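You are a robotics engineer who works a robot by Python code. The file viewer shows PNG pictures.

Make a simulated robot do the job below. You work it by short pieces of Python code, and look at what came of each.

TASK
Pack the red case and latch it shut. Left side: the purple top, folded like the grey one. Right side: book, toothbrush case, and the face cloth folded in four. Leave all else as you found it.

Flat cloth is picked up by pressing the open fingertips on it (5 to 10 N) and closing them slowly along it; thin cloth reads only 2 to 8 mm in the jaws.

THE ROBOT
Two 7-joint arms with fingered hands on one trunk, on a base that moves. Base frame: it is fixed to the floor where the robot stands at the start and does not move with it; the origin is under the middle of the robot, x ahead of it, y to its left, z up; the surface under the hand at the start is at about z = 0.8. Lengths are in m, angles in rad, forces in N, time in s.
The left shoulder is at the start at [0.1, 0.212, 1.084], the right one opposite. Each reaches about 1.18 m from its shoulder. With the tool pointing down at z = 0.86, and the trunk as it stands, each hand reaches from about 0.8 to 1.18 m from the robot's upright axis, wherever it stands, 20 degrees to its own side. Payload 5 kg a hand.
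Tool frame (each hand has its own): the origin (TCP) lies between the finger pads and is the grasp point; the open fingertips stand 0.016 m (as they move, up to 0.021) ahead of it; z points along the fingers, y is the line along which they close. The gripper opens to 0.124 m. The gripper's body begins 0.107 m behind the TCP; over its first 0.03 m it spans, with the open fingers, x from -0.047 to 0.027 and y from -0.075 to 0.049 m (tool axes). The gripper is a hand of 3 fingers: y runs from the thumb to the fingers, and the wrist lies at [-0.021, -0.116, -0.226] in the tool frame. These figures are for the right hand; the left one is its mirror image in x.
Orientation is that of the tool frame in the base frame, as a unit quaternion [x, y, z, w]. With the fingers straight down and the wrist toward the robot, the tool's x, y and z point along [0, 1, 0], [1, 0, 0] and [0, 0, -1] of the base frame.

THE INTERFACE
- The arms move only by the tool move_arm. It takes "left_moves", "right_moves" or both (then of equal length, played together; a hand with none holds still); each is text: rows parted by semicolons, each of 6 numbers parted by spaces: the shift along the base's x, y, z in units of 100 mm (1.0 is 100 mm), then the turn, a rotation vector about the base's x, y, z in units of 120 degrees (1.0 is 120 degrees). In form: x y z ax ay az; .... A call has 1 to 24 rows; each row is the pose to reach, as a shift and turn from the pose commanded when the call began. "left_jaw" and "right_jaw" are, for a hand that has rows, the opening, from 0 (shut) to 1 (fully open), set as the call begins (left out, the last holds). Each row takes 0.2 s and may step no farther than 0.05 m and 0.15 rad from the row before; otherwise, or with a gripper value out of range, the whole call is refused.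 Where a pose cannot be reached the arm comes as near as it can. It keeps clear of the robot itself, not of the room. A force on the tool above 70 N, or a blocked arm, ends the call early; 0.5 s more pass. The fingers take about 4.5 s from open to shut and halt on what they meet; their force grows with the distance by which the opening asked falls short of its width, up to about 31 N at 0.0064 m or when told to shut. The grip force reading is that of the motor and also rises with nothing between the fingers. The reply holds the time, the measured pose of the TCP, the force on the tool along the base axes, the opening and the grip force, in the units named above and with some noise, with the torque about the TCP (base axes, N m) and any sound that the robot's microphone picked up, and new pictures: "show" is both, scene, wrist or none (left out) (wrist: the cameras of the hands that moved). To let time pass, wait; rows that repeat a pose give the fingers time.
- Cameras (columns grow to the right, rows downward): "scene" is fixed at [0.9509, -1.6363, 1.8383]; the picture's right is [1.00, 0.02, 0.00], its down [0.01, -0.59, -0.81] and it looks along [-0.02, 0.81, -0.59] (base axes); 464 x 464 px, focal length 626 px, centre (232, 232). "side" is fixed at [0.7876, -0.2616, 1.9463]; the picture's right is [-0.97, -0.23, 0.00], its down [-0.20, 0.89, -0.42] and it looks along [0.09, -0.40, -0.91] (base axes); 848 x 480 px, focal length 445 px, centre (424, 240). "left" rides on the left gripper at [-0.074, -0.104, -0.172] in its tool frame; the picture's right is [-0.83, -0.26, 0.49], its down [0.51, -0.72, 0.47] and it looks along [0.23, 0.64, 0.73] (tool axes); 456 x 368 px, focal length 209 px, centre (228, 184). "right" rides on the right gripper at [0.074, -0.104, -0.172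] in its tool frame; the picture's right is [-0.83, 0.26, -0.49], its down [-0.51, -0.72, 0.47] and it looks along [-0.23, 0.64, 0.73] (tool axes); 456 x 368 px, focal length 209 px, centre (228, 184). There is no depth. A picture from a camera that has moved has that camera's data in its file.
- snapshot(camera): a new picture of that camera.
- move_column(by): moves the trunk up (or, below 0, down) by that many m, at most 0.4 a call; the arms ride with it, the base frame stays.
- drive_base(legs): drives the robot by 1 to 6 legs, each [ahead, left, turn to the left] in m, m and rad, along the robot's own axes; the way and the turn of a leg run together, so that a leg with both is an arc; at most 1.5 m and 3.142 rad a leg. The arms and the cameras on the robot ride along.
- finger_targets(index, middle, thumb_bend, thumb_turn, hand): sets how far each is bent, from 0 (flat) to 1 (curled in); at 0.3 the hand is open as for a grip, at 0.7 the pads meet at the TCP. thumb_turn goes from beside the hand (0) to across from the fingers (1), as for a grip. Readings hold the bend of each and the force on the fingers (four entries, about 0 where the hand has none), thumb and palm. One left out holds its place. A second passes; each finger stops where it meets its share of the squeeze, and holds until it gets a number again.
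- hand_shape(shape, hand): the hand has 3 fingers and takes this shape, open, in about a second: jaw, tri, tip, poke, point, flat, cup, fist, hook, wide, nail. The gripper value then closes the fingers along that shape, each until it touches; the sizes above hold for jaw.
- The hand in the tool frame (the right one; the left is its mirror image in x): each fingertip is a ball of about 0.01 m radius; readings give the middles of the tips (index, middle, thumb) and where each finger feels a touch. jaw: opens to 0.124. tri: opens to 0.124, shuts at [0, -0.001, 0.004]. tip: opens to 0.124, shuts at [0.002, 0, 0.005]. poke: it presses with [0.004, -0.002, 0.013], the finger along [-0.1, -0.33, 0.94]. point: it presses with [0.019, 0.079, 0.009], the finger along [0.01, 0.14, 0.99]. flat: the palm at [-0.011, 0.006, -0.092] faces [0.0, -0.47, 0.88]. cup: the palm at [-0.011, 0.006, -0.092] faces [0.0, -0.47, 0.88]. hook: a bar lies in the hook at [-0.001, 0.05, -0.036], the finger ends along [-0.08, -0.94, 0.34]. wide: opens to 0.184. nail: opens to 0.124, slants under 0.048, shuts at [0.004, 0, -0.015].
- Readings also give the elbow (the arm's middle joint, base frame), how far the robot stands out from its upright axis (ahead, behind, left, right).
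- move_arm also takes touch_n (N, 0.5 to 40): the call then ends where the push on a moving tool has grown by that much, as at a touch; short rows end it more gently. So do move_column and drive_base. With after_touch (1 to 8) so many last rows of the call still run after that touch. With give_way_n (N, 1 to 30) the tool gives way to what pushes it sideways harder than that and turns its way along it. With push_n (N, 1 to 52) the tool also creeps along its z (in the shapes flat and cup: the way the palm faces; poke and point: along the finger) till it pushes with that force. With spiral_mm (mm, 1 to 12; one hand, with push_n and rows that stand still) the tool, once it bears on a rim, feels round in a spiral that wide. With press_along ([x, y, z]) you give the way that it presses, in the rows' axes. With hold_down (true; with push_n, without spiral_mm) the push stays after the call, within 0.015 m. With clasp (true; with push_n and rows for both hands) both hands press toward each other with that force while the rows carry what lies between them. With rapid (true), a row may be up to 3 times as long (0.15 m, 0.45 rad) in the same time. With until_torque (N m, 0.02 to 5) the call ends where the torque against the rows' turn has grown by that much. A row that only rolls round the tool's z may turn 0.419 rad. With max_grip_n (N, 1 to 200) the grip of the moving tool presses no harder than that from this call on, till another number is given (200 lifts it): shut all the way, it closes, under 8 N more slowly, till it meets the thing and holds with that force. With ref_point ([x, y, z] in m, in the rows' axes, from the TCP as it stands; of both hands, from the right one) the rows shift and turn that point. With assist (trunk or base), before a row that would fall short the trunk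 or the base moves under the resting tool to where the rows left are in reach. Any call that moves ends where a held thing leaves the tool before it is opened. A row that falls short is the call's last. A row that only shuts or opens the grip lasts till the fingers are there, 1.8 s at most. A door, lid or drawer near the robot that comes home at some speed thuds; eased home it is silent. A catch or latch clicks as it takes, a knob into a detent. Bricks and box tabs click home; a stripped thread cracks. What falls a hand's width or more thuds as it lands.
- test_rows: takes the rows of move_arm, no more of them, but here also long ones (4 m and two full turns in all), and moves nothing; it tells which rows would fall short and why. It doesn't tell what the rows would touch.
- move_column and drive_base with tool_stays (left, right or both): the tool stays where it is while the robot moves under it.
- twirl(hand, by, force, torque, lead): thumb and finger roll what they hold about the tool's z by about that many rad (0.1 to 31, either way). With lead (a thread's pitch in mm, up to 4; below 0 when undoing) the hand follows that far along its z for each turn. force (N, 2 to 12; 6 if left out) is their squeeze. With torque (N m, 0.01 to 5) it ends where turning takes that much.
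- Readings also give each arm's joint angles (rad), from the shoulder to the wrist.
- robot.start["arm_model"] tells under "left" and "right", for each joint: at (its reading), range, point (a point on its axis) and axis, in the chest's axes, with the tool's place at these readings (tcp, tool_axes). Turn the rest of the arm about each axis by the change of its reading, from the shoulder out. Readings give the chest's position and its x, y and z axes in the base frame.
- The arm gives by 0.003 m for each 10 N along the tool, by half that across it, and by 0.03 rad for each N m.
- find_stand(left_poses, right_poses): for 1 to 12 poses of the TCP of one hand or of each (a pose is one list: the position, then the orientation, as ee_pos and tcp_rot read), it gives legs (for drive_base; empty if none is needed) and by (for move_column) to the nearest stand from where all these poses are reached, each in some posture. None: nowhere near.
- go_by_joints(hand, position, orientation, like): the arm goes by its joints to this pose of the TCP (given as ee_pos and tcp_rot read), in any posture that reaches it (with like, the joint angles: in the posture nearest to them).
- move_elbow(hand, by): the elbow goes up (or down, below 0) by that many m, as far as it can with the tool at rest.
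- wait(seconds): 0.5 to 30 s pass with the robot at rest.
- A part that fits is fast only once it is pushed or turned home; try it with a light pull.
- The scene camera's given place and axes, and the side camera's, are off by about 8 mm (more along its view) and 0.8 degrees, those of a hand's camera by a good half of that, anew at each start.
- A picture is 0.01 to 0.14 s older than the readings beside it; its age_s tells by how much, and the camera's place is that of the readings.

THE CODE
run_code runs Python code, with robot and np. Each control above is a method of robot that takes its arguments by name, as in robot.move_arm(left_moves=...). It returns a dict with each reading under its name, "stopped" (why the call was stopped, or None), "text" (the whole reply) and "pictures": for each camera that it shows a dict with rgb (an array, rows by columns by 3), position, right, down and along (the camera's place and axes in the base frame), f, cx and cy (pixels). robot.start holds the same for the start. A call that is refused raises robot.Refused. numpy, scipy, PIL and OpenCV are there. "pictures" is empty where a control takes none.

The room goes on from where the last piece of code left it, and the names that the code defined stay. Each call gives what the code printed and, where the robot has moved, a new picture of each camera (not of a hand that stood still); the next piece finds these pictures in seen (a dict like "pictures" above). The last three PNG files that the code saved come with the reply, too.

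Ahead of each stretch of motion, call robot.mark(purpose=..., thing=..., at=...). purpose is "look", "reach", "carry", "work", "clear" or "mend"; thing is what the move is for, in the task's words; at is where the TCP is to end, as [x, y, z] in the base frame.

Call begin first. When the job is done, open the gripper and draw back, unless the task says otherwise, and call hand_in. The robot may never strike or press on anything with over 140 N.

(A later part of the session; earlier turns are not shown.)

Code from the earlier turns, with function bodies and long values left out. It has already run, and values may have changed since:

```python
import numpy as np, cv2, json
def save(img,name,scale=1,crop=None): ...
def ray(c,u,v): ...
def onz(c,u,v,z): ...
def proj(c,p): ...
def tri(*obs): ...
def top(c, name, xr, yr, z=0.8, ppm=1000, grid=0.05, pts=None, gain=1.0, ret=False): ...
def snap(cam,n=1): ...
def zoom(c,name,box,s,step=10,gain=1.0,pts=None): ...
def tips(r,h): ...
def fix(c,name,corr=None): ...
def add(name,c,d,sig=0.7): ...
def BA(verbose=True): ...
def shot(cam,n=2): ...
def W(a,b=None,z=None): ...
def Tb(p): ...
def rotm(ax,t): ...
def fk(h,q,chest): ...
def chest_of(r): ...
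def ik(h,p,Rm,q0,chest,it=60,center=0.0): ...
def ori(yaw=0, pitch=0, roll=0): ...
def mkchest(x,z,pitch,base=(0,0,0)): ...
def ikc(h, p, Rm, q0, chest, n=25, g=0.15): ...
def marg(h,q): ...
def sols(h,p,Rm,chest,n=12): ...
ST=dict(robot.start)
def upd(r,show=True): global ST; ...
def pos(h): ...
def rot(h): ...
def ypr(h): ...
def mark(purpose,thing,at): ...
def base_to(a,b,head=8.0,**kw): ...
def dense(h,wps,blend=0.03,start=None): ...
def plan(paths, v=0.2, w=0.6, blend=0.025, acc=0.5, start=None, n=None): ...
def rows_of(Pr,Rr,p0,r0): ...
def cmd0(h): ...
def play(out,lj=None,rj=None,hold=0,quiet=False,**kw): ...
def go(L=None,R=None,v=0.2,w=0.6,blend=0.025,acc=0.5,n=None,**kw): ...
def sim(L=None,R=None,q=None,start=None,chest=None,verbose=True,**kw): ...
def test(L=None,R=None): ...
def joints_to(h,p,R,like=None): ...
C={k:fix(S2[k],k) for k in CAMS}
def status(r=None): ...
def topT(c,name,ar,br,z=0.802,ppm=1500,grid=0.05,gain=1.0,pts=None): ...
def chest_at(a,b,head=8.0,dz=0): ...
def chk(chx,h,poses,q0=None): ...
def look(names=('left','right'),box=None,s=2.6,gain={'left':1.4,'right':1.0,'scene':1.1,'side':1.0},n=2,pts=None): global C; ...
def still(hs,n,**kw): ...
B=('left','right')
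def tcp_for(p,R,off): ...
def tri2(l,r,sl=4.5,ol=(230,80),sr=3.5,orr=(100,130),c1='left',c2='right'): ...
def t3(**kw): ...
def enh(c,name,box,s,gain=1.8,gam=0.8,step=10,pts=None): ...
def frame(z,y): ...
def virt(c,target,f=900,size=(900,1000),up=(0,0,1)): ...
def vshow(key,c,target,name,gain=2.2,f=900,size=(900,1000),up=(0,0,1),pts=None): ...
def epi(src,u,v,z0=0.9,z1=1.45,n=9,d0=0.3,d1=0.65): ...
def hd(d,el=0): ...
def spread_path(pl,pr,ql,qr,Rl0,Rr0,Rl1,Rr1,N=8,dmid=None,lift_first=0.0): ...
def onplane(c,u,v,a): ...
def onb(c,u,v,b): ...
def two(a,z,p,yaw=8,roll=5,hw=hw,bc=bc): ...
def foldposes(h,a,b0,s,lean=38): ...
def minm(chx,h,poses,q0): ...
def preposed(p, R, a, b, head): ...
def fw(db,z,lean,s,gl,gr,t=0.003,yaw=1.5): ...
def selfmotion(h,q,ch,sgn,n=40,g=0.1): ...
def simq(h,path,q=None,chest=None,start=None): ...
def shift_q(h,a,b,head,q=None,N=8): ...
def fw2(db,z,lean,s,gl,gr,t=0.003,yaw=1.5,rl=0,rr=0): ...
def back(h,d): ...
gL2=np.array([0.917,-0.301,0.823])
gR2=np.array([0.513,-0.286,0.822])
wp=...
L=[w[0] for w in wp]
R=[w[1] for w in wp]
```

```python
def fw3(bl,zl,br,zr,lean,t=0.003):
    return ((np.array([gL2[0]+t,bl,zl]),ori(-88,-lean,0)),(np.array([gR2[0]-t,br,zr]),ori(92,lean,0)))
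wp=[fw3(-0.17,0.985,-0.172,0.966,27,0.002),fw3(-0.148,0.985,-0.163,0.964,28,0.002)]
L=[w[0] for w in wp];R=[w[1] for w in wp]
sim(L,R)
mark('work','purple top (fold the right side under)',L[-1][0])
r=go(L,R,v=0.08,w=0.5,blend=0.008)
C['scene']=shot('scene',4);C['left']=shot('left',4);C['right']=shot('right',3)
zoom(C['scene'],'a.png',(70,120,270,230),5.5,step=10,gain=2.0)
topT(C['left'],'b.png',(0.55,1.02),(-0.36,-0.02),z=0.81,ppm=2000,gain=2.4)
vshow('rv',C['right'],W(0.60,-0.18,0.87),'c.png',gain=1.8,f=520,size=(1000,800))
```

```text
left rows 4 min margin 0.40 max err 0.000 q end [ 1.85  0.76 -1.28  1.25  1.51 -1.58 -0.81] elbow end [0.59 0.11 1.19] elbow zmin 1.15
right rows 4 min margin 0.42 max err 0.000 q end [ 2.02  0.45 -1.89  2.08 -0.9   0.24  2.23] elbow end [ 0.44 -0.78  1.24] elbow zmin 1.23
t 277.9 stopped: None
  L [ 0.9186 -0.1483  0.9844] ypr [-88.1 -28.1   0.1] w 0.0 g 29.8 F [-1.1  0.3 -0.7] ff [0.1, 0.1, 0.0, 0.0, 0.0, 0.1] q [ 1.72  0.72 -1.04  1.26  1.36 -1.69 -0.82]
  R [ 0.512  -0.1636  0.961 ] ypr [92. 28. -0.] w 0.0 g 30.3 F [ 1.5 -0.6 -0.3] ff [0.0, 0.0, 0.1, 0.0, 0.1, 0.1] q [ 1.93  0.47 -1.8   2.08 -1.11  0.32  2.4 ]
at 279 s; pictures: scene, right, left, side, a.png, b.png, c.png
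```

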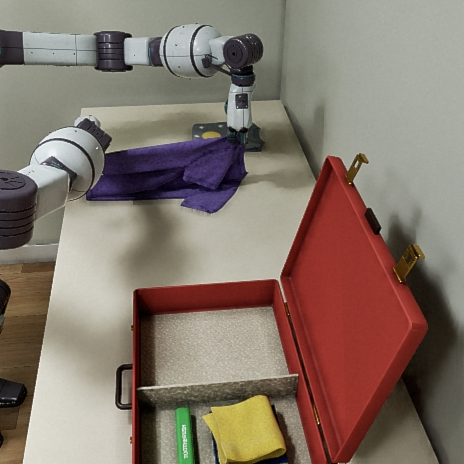

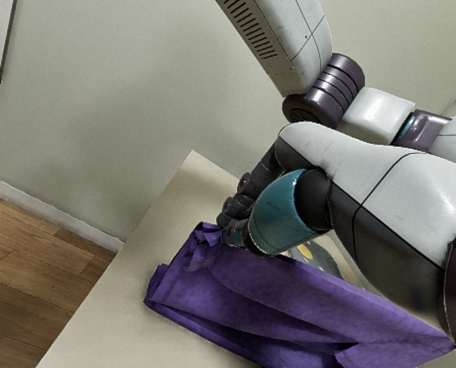

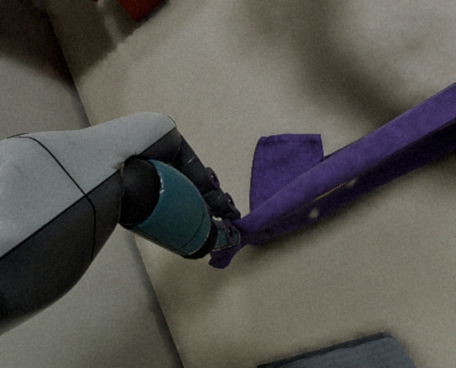

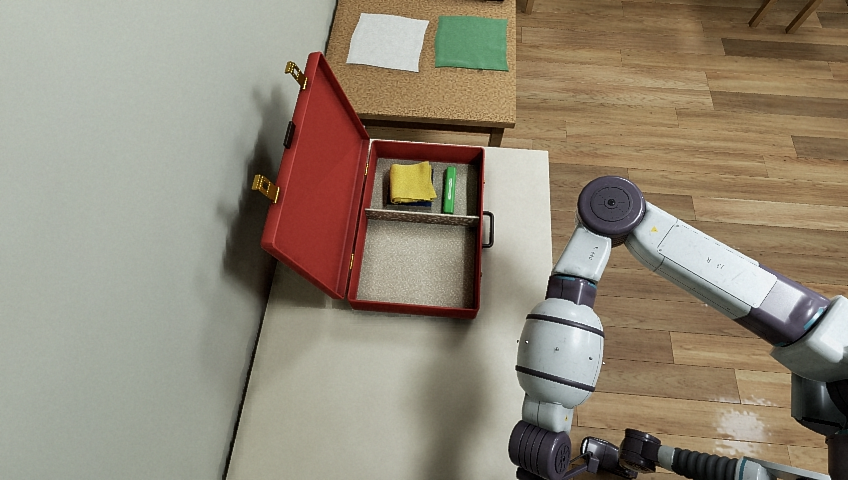

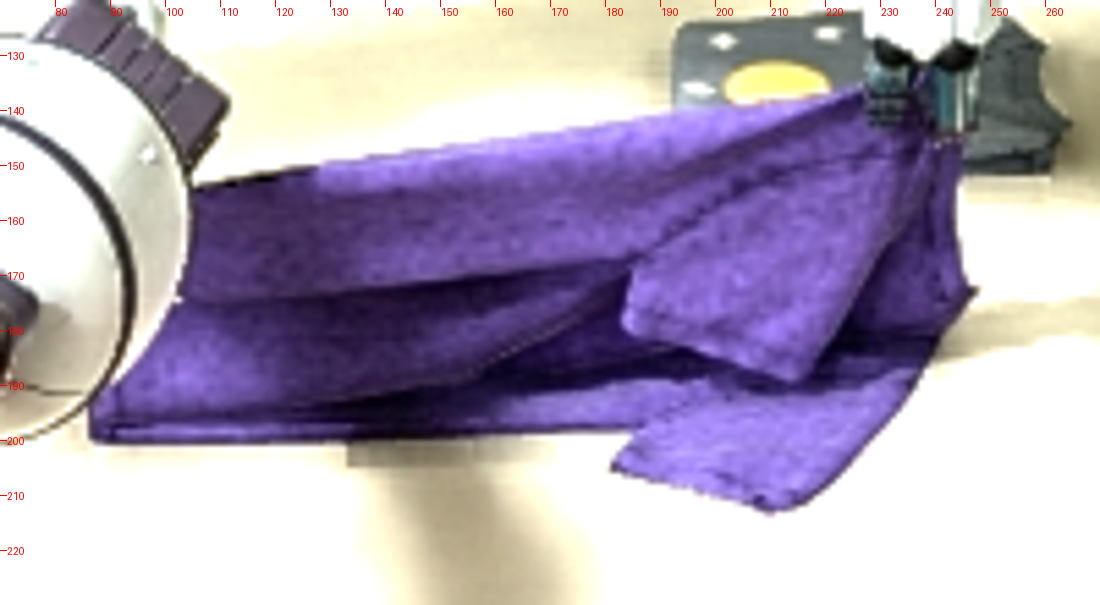

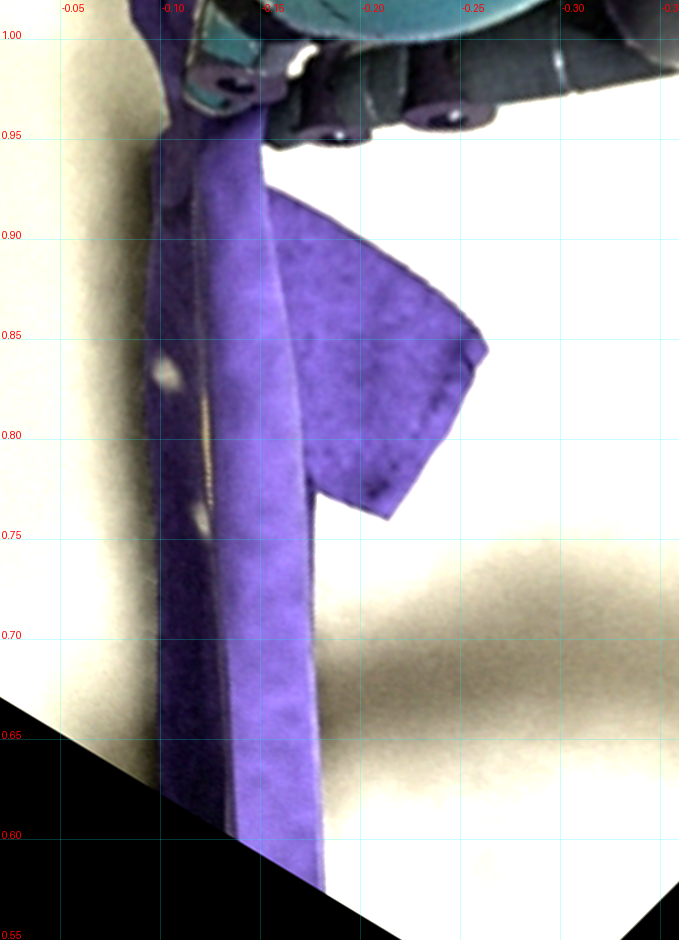

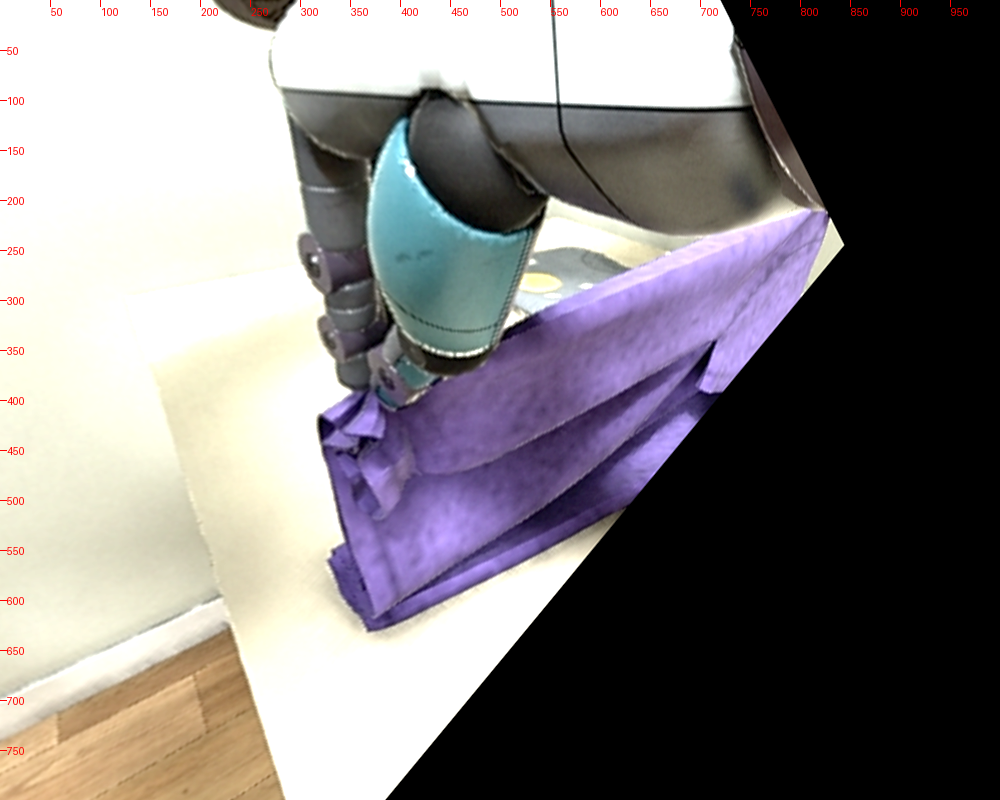

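```python
wp=[fw3(-0.158,0.962,-0.168,0.952,30),fw3(-0.225,0.925,-0.22,0.918,33),fw3(-0.28,0.872,-0.268,0.868,34),fw3(-0.306,0.839,-0.291,0.838,34)]
L=[w[0] for w in wp];R=[w[1] for w in wp]
sim(L,R)
mark('work','purple top (fold the right side under)',L[-1][0])
r=go(L,R,v=0.1,w=0.5,blend=0.01)
C['scene']=shot('scene',4);C['left']=shot('left',4);C['right']=shot('right',3)
zoom(C['scene'],'a.png',(70,150,270,250),5.5,step=10,gain=1.8)
topT(C['left'],'b.png',(0.45,1.02),(-0.40,-0.02),z=0.815,ppm=1800,gain=2.4)
vshow('rv',C['right'],W(0.60,-0.24,0.82),'c.png',gain=1.8,f=450,size=(1000,700))
```

```text
left rows 8 min margin 0.35 max err 0.000 q end [ 1.81  0.44 -1.5   1.01  1.45 -1.4  -0.71] elbow end [ 0.62 -0.04  1.15] elbow zmin 1.15
right rows 8 min margin 0.43 max err 0.000 q end [ 1.36  0.73 -1.41  1.97 -1.01  0.67  1.87] elbow end [ 0.27 -0.86  1.02] elbow zmin 1.02
t 281.5 stopped: None
  L [ 0.9195 -0.3055  0.8383] ypr [-88.2 -34.2   0. ] w 0.0 g 30.1 F [-1.2  0.4 -0.5] ff [0.0, 0.0, 0.0, 0.0, 0.0, 0.0] q [ 1.66  0.41 -1.18  1.01  1.19 -1.54 -0.74]
  R [ 0.5097 -0.2907  0.8385] ypr [91.8 34.  -0. ] w 0.0 g 29.6 F [ 1.4 -0.8 -0.5] ff [0.0, 0.0, 0.0, 0.0, 0.0, 0.1] q [ 1.46  0.74 -1.54  1.97 -0.89  0.59  1.79]
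at 282 s; pictures: scene, right, left, side, a.png, b.png, c.png
```

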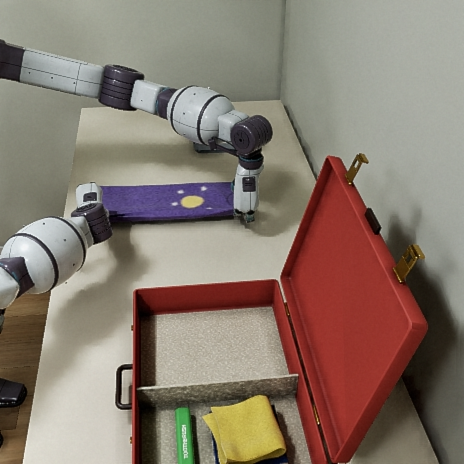

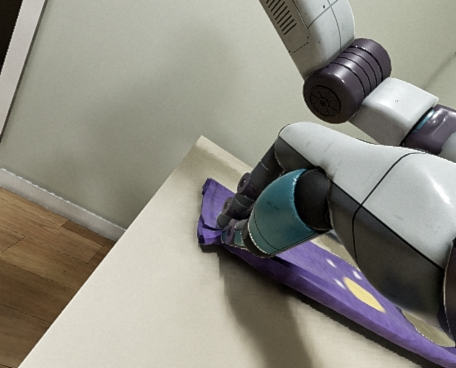

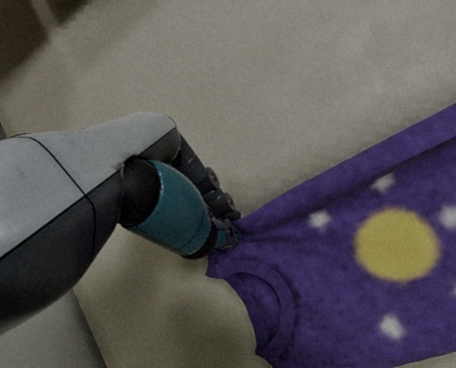

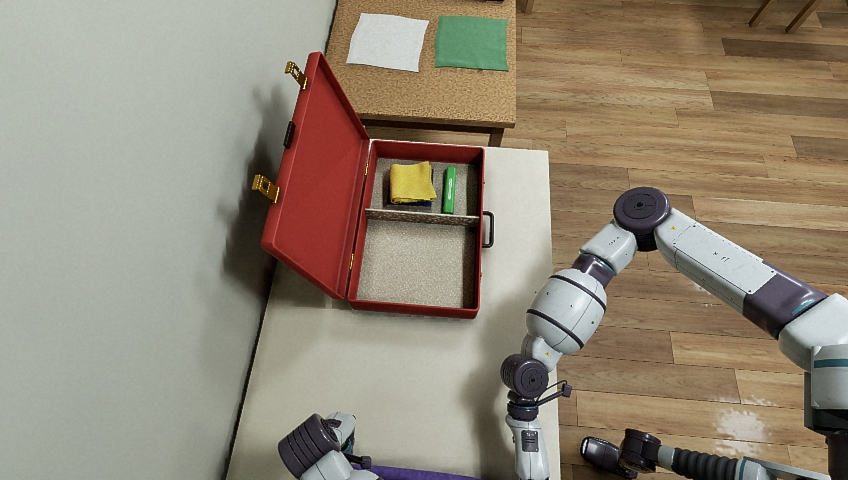

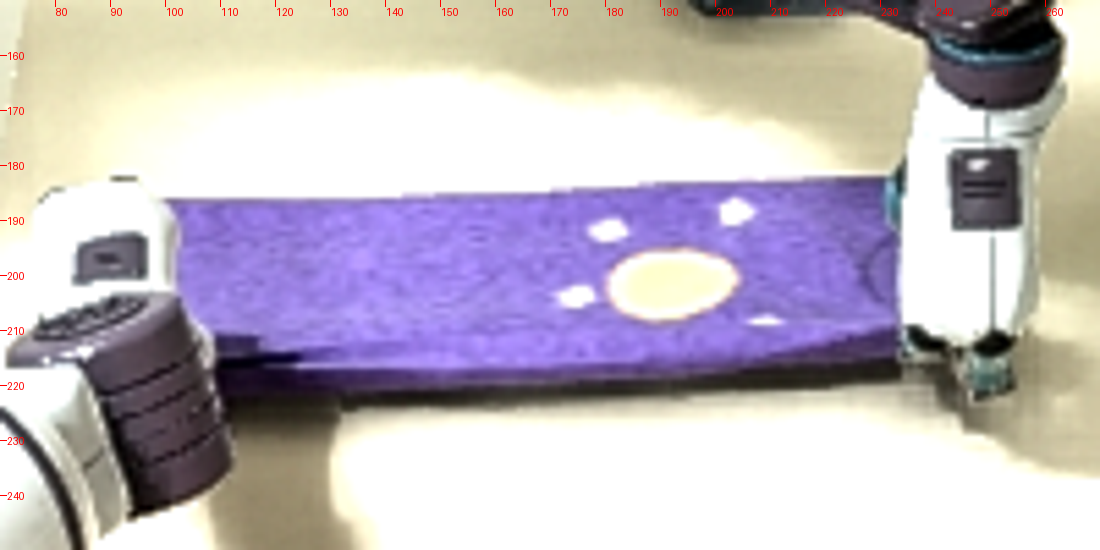

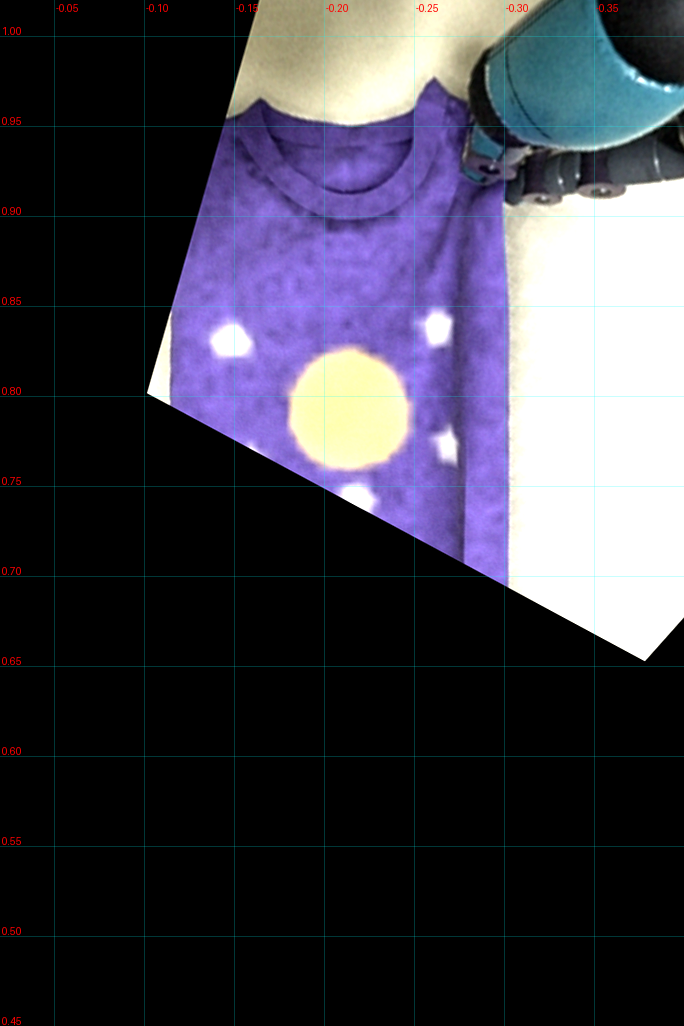

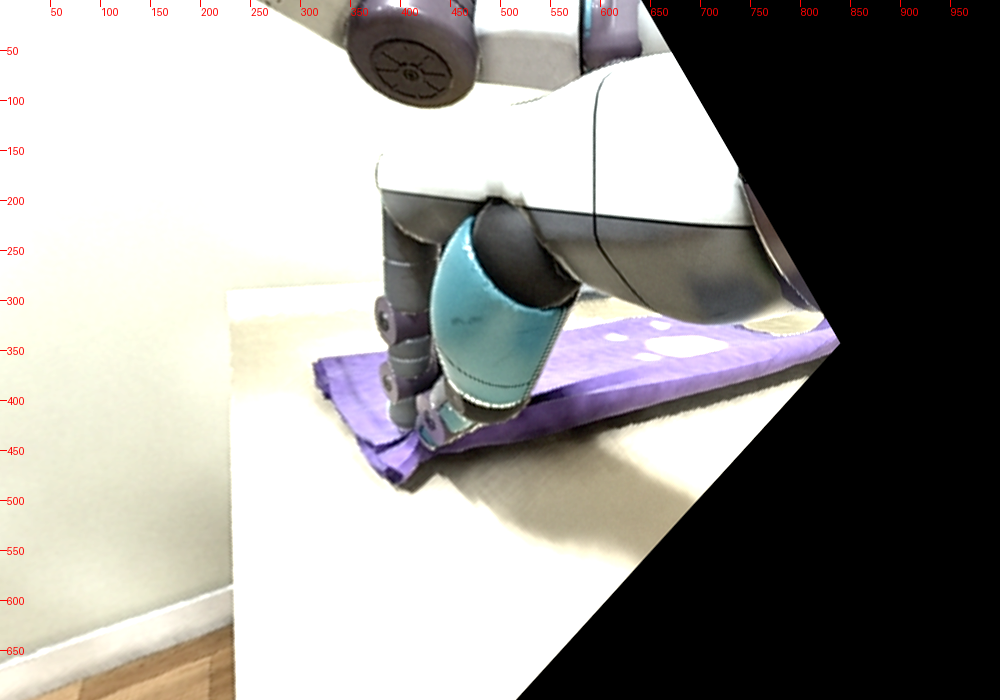

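```python
hs=0.068;cb=-0.208;am=0.718
def HP(a,z,pitch,cb,hs=hs,yaw=15,roll=8,rot0=0):
    d=hd(90+rot0)*hs
    return (np.array([a,cb,z])+d,ori(rot0-yaw,pitch,-roll)),(np.array([a,cb,z])-d,ori(rot0+yaw,pitch,roll))
hl,hr=HP(am,0.89,1.5,cb,rot0=2)
L=[back('left',0.04),(np.array([0.90,-0.28,0.93]),ori(-80,-15,0)),(np.array([0.80,-0.16,0.94]),ori(-40,0,-5)),hl]
R=[back('right',0.04),(np.array([0.53,-0.34,0.93]),ori(80,20,0)),(np.array([0.63,-0.32,0.94]),ori(40,5,5)),hr]
q=sim(L,R);test(L,R)
for ba,bb in((-0.05,-0.80),(-0.05,-0.88),(0.0,-0.85),(-0.1,-0.85)):
    ch=chest_at(ba,bb,8)
    for i,h in enumerate(B):
        print(ba,bb,h,chk(ch,h,[HP(0.72,1.18,10,-0.802)[i],HP(0.94,1.08,20,-0.802)[i],HP(0.715,0.855,12,-0.802)[i]]))
```

```text
left rows 17 min margin 0.30 max err 0.000 q end [ 1.17  1.3  -0.97  2.22  0.76 -1.02  1.1 ] elbow end [0.39 0.32 1.14] elbow zmin 1.11
right rows 17 min margin 0.05 max err 0.064 q end [ 0.83 -0.23 -0.3   1.84 -2.81  1.62  2.95] elbow end [ 0.27 -0.43  0.83] elbow zmin 0.82
every row is in reach
left fingertips at the last pose, as now bent (base frame): [[0.732, -0.049, 0.885], [0.732, -0.023, 0.884], [0.715, -0.038, 0.886]]
right fingertips at the last pose, as now bent (base frame): [[0.751, -0.162, 0.886], [0.761, -0.185, 0.884], [0.744, -0.177, 0.885]]
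-0.05 -0.8 left m0.58 el(0.38 -0.28 1.24) | m0.93 el(0.43 -0.38 1.13) | m0.61 el(0.31 -0.29 1.01)
-0.05 -0.8 right m0.58 el(0.38 -1.33 1.24) | m0.91 el(0.44 -1.23 1.13) | m0.61 el(0.31 -1.31 1.01)
-0.05 -0.88 left m0.57 el(0.33 -0.31 1.23) | m1.02 el(0.41 -0.42 1.12) | m0.60 el(0.26 -0.33 1.02)
-0.05 -0.88 right m0.62 el(0.42 -1.35 1.26) | m0.80 el(0.46 -1.25 1.14) | m0.65 el(0.35 -1.34 1.00)
0.0 -0.85 left m0.44 el(0.38 -0.28 1.24) | m0.94 el(0.44 -0.37 1.13) | m0.47 el(0.30 -0.30 1.02)
0.0 -0.85 right m0.47 el(0.45 -1.36 1.26) | m0.92 el(0.48 -1.28 1.13) | m0.50 el(0.37 -1.35 0.99)
-0.1 -0.85 left m0.71 el(0.32 -0.32 1.23) | m0.89 el(0.39 -0.45 1.13) | m0.74 el(0.26 -0.34 1.02)
-0.1 -0.85 right m0.74 el(0.37 -1.32 1.25) | m0.76 el(0.42 -1.21 1.15) | m0.76 el(0.30 -1.31 1.00)
at 285 s; pictures: scene, side
```

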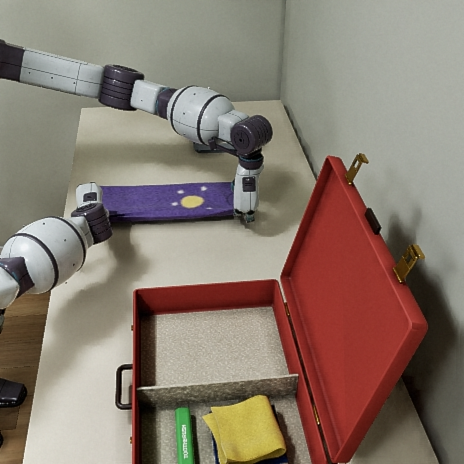

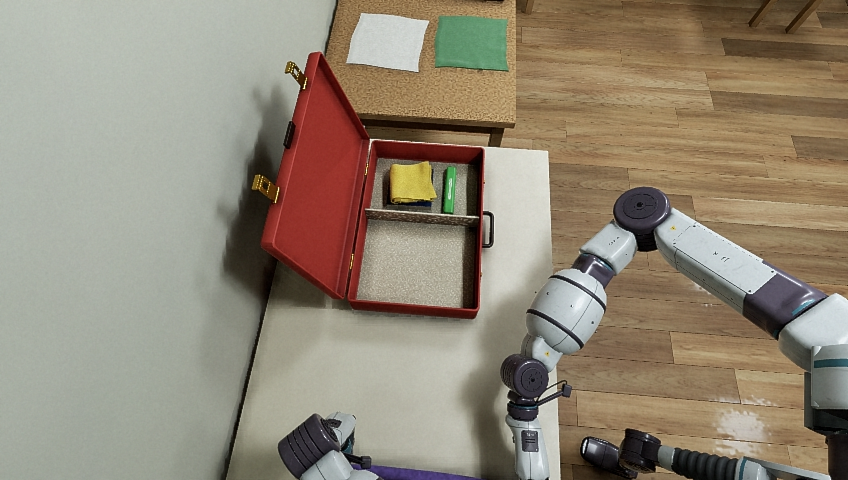

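```python
hl,hr=HP(am,0.92,1.5,cb,rot0=2)
L=[back('left',0.04),(np.array([0.89,-0.28,0.93]),ori(-78,-15,0)),(np.array([0.80,-0.17,0.945]),ori(-42,0,-5)),(hl[0]+[0.0,0.015,0.01],hl[1])]
R=[back('right',0.04),(np.array([0.52,-0.335,0.91]),ori(88,25,0)),(np.array([0.535,-0.345,0.935]),ori(84,18,0)),(np.array([0.55,-0.35,0.95]),ori(80,12,0))]
q=sim(L,R)
tgt=(hr[0]+[-0.01,-0.03,0.01],hr[1])
QN=np.array([1.17,1.0,-0.9,2.2,0.3,-1.1,1.0])
qn,e=ikc('right',W(tgt[0]),tgt[1].as_matrix(),QN,chest_of(ST));print(qn.round(2),e)
for t in np.linspace(0,1,7):
    p,Rm,pts,_=fk('right',q['right']*(1-t)+qn*t,chest_of(ST));print(Tb(p).round(3),Tb(Rm[:,2]).round(2),Tb(pts[3]).round(2))
mark('clear','purple top (right fold)',R[0][0])
r=still(B,5,left_jaw=0.36,right_jaw=0.36)
mark('reach','purple top (middle fold line)',L[-1][0])
r=go(L,R,v=0.17,w=0.6,blend=0.015)
C['scene']=shot('scene',4);C['left']=shot('left',4);C['right']=shot('right',3)
topT(C['scene'],'a.png',(0.45,1.02),(-0.42,-0.0),z=0.815,ppm=1800,gain=1.5)
topT(C['left'],'b.png',(0.45,1.02),(-0.42,-0.0),z=0.815,ppm=1800,gain=2.4)
topT(C['right'],'c.png',(0.45,1.02),(-0.42,-0.0),z=0.815,ppm=1800,gain=1.4)
```

```text
left rows 17 min margin 0.27 max err 0.000 q end [ 1.23  1.35 -0.95  2.24  0.85 -1.04  1.06] elbow end [0.38 0.33 1.17] elbow zmin 1.11
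right rows 17 min margin 0.29 max err 0.000 q end [ 1.62  0.77 -1.34  2.14 -1.53  0.87  2.71] elbow end [ 0.3  -0.88  1.11] elbow zmin 1.04
[ 1.69  0.47 -1.4   1.94  0.83 -1.17  0.99] 3.9301511453342426e-07
[ 0.55 -0.35  0.95] [ 0.04  0.2  -0.98] [ 0.3  -0.88  1.11]
[ 0.563 -0.265  1.033] [ 0.06  0.59 -0.81] [ 0.32 -0.87  1.11]
[ 0.617 -0.227  1.111] [ 0.18  0.79 -0.58] [ 0.34 -0.85  1.11]
[ 0.697 -0.229  1.139] [ 0.37  0.79 -0.48] [ 0.36 -0.84  1.11]
[ 0.763 -0.253  1.1  ] [ 0.48  0.64 -0.61] [ 0.37 -0.82  1.11]
[ 0.772 -0.28   1.014] [ 0.34  0.41 -0.85] [ 0.39 -0.8   1.11]
[ 0.71  -0.306  0.93 ] [-0.02  0.14 -0.99] [ 0.41 -0.78  1.11]
t 286.6 stopped: None
  > left_mean force: [-0.79, 0.31, -0.39]
  > right_mean force: [1.28, -0.74, -0.03]
  L [ 0.9197 -0.3059  0.8386] ypr [-88.2 -34.2   0.1] w 0.0448 g 0.1 F [-0.7  0.4 -0.4] ff [0.0, 0.1, 0.0, 0.1, 0.1, 0.0] q [ 1.66  0.41 -1.18  1.02  1.19 -1.54 -0.74]
  R [ 0.5095 -0.2906  0.8378] ypr [91.7 34.   0. ] w 0.0435 g 0.1 F [ 0.9 -0.9  0. ] ff [0.0, 0.0, 0.1, 0.1, 0.1, 0.0] q [ 1.46  0.74 -1.54  1.97 -0.89  0.59  1.79]
t 290.4 stopped: None
  L [ 0.7159 -0.125   0.9306] ypr [-13.1   1.5  -8.1] w 0.0448 g 0.1 F [ 0.3 -0.1 -0.2] ff [0.0, 0.0, 0.0, 0.0, 0.0, 0.0] q [ 1.05  1.31 -0.75  2.24  0.86 -1.08  1.02]
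  R [ 0.5493 -0.3498  0.9505] ypr [79.9 12.1  0.1] w 0.0435 g 0.0 F [0.7 0.1 0.1] ff [0.0, 0.0, 0.1, 0.0, 0.0, 0.0] q [ 2.04  0.76 -1.82  2.14 -1.32  0.55  2.64]
at 290 s; pictures: scene, right, left, side, a.png, b.png, c.png
```

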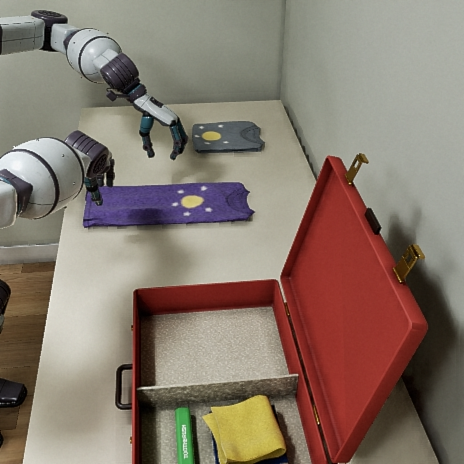

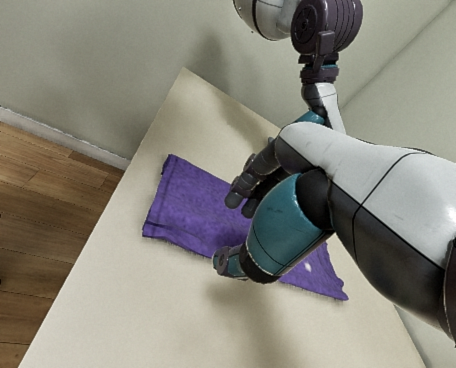

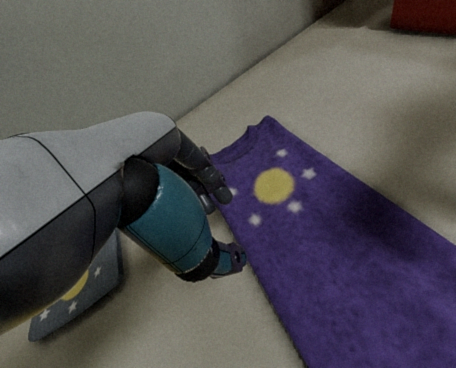

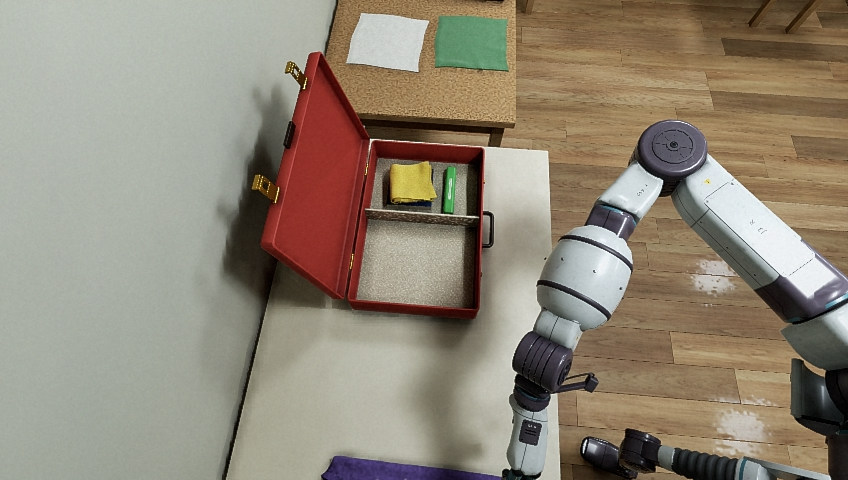

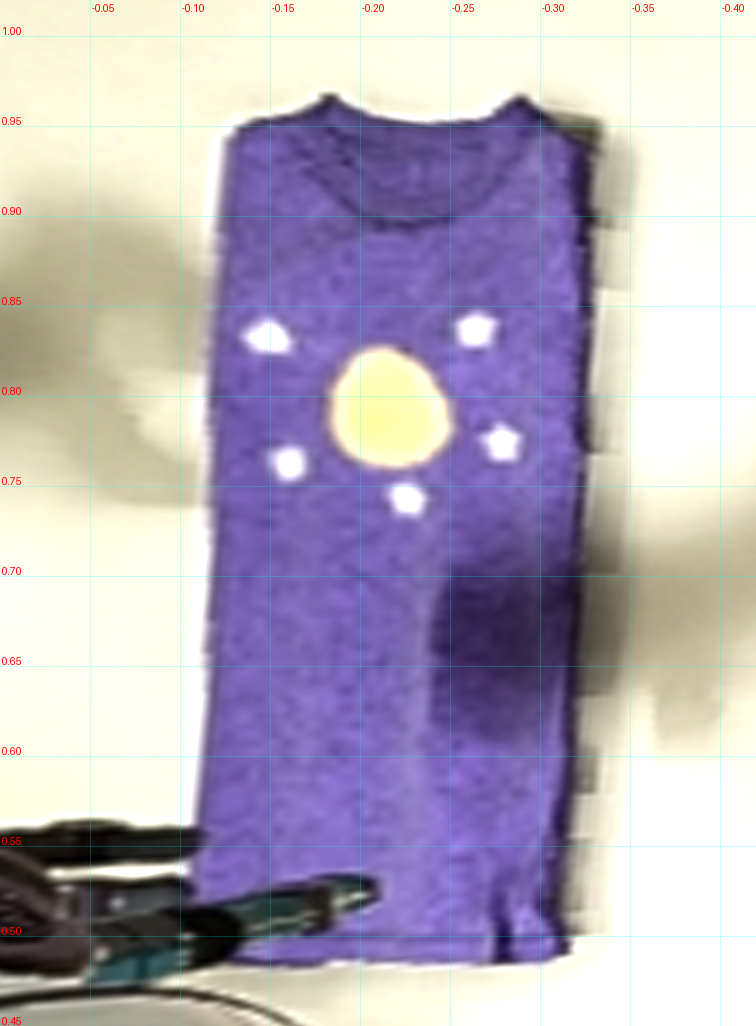

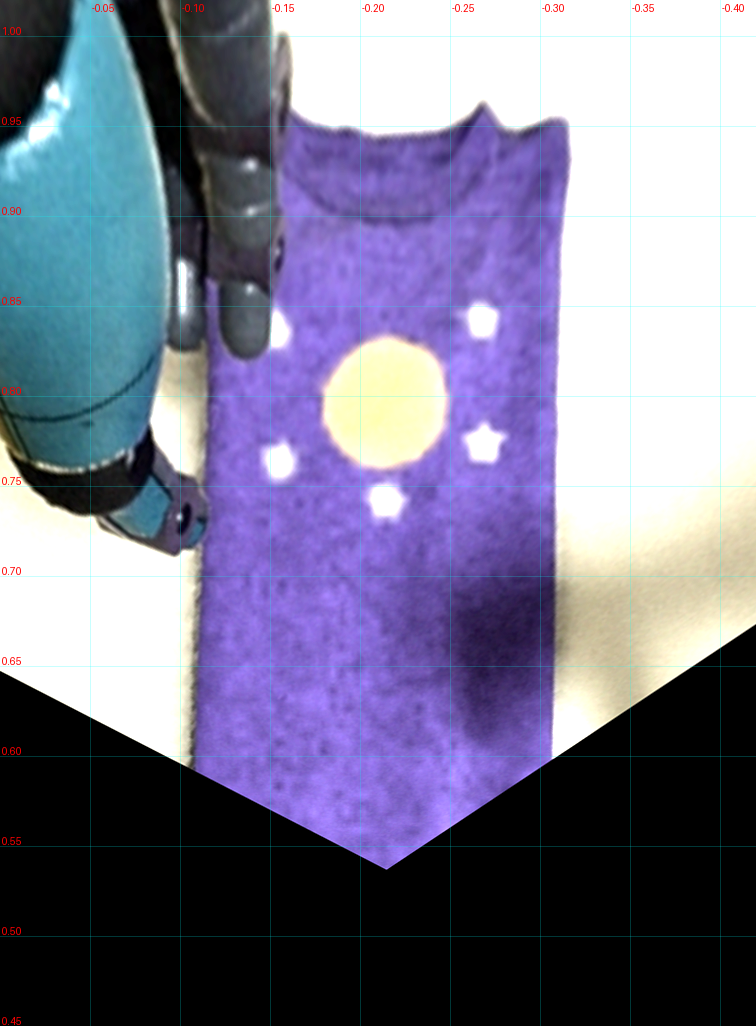

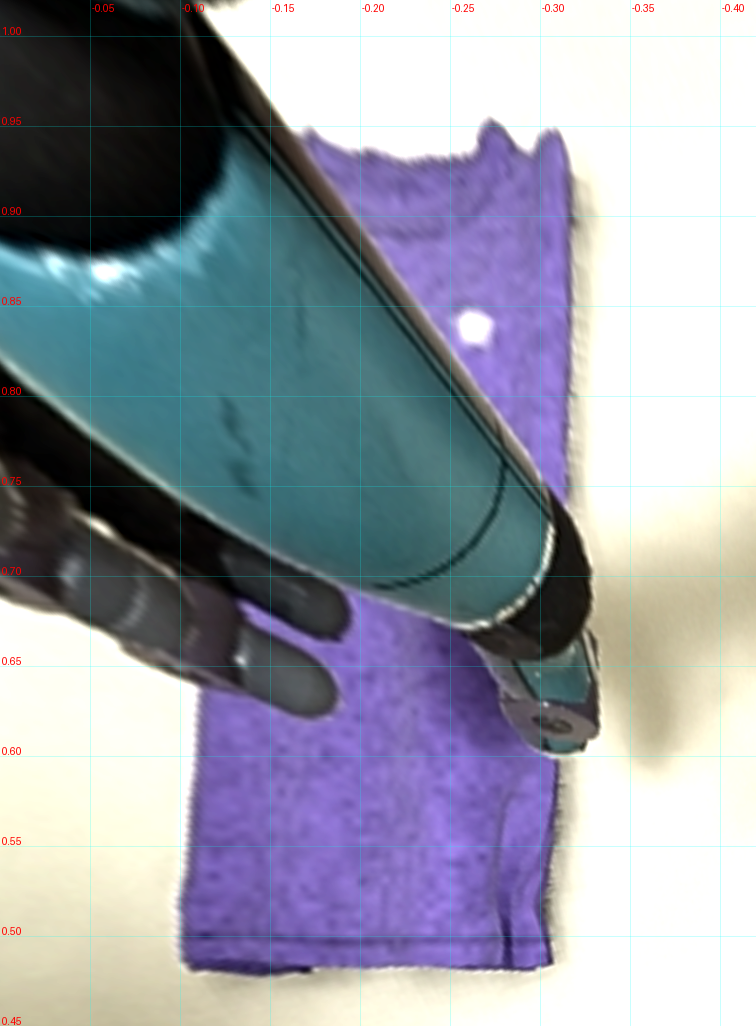

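```python
cb=-0.211;am=0.718
hl,hr=HP(am,0.87,1.5,cb,rot0=1.5)
R=[(np.array([0.63,-0.33,0.95]),ori(45,5,5)),(hr[0]+[0,-0.005,0.03],hr[1]),hr]
L=[(pos('left')+[0,0,-0.01],rot('left')),(hl[0]+[0,0.003,0.03],hl[1]),hl]
test(L,R)
up=[HP(am,0.83,1.5,cb,rot0=1.5),HP(am,1.16,10,cb,rot0=0)]
test(L+[u[0] for u in up],R+[u[1] for u in up])
# the same with a raised elbow, by own kinematics
ch=chest_of(ST);q0=np.array(ST['right_joint angles'])
for q,el in selfmotion('right',q0,ch,1,24)[::4]:
    print(q.round(2),el.round(2))
```

```text
every row is in reach
left fingertips at the last pose, as now bent (base frame): [[0.76, -0.054, 0.867], [0.763, -0.031, 0.864], [0.695, -0.039, 0.865]]
right fingertips at the last pose, as now bent (base frame): [[0.776, -0.155, 0.867], [0.786, -0.175, 0.864], [0.719, -0.189, 0.865]]
every row is in reach
left fingertips at the last pose, as now bent (base frame): [[0.762, -0.054, 1.162], [0.765, -0.031, 1.158], [0.698, -0.039, 1.15]]
right fingertips at the last pose, as now bent (base frame): [[0.776, -0.156, 1.162], [0.785, -0.177, 1.158], [0.718, -0.187, 1.15]]
[ 2.09  0.75 -1.88  2.14 -1.28  0.51  2.62] [ 0.33 -0.88  1.26]
[ 2.27  0.69 -2.09  2.14 -1.09  0.37  2.48] [ 0.35 -0.87  1.32]
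[ 2.38  0.63 -2.23  2.14 -0.83  0.27  2.27] [ 0.36 -0.85  1.37]
[ 2.45  0.58 -2.32  2.14 -0.55  0.22  2.02] [ 0.36 -0.83  1.4 ]
[ 2.5   0.54 -2.38  2.14 -0.26  0.2   1.75] [ 0.37 -0.82  1.42]
[ 2.53  0.51 -2.43  2.14  0.03  0.19  1.48] [ 0.37 -0.8   1.43]
at 290 s; pictures: scene, side
```

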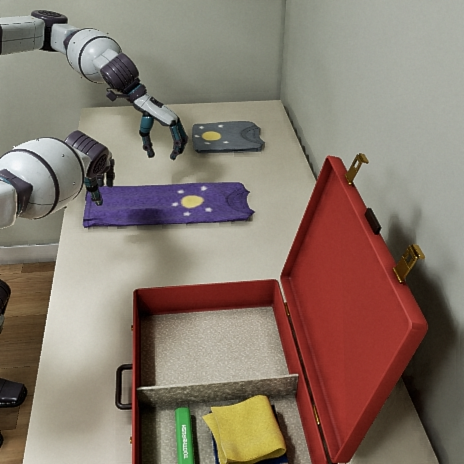

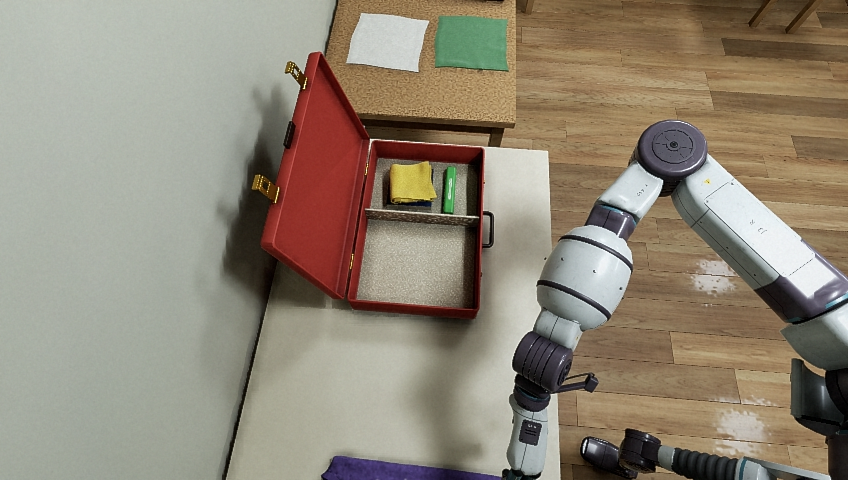

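```python
hl,hr=HP(am,0.885,1.5,cb,rot0=1.5)
R=[(np.array([0.63,-0.335,0.95]),ori(45,5,5)),(hr[0]+[0,-0.008,0.03],hr[1]),hr]
L=[(pos('left')+[0,0,-0.005],rot('left')),(hl[0]+[0,0.005,0.03],hl[1]),hl]
mark('reach','purple top (middle fold line)',hr[0])
r=go(L,R,v=0.17,w=0.6,blend=0.015,lj=0.4,rj=0.4)
print(Tb(np.array(ST['right_elbow'])) if 'right_elbow' in ST else [k for k in ST if 'elbow' in k])
look(('right','left'),s=[2.4,2.4],gain={'left':2.0,'right':1.2,'scene':1.3,'side':1.0})
```

```text
t 293.6 stopped: None
  L [ 0.7169 -0.1432  0.8855] ypr [-13.7   1.3  -8. ] w 0.0481 g 0.1 F [ 0.5  0.  -0.3] ff [0.0, 0.0, 0.1, 0.1, 0.1, 0.0] q [ 1.02  1.25 -0.78  2.21  0.76 -1.06  1.03]
  R [ 0.7193 -0.2784  0.8856] ypr [16.3  1.5  8.3] w 0.047 g 0.0 F [ 0.5 -0.1  0.3] ff [0.1, 0.0, 0.0, 0.0, 0.1, 0.0] q [ 2.55 -0.01 -2.52  1.88  0.51 -0.39  2.29]
[ 0.4715 -0.5823  1.4598]
at 294 s; pictures: scene, right, left, side, a.png, b.png
```

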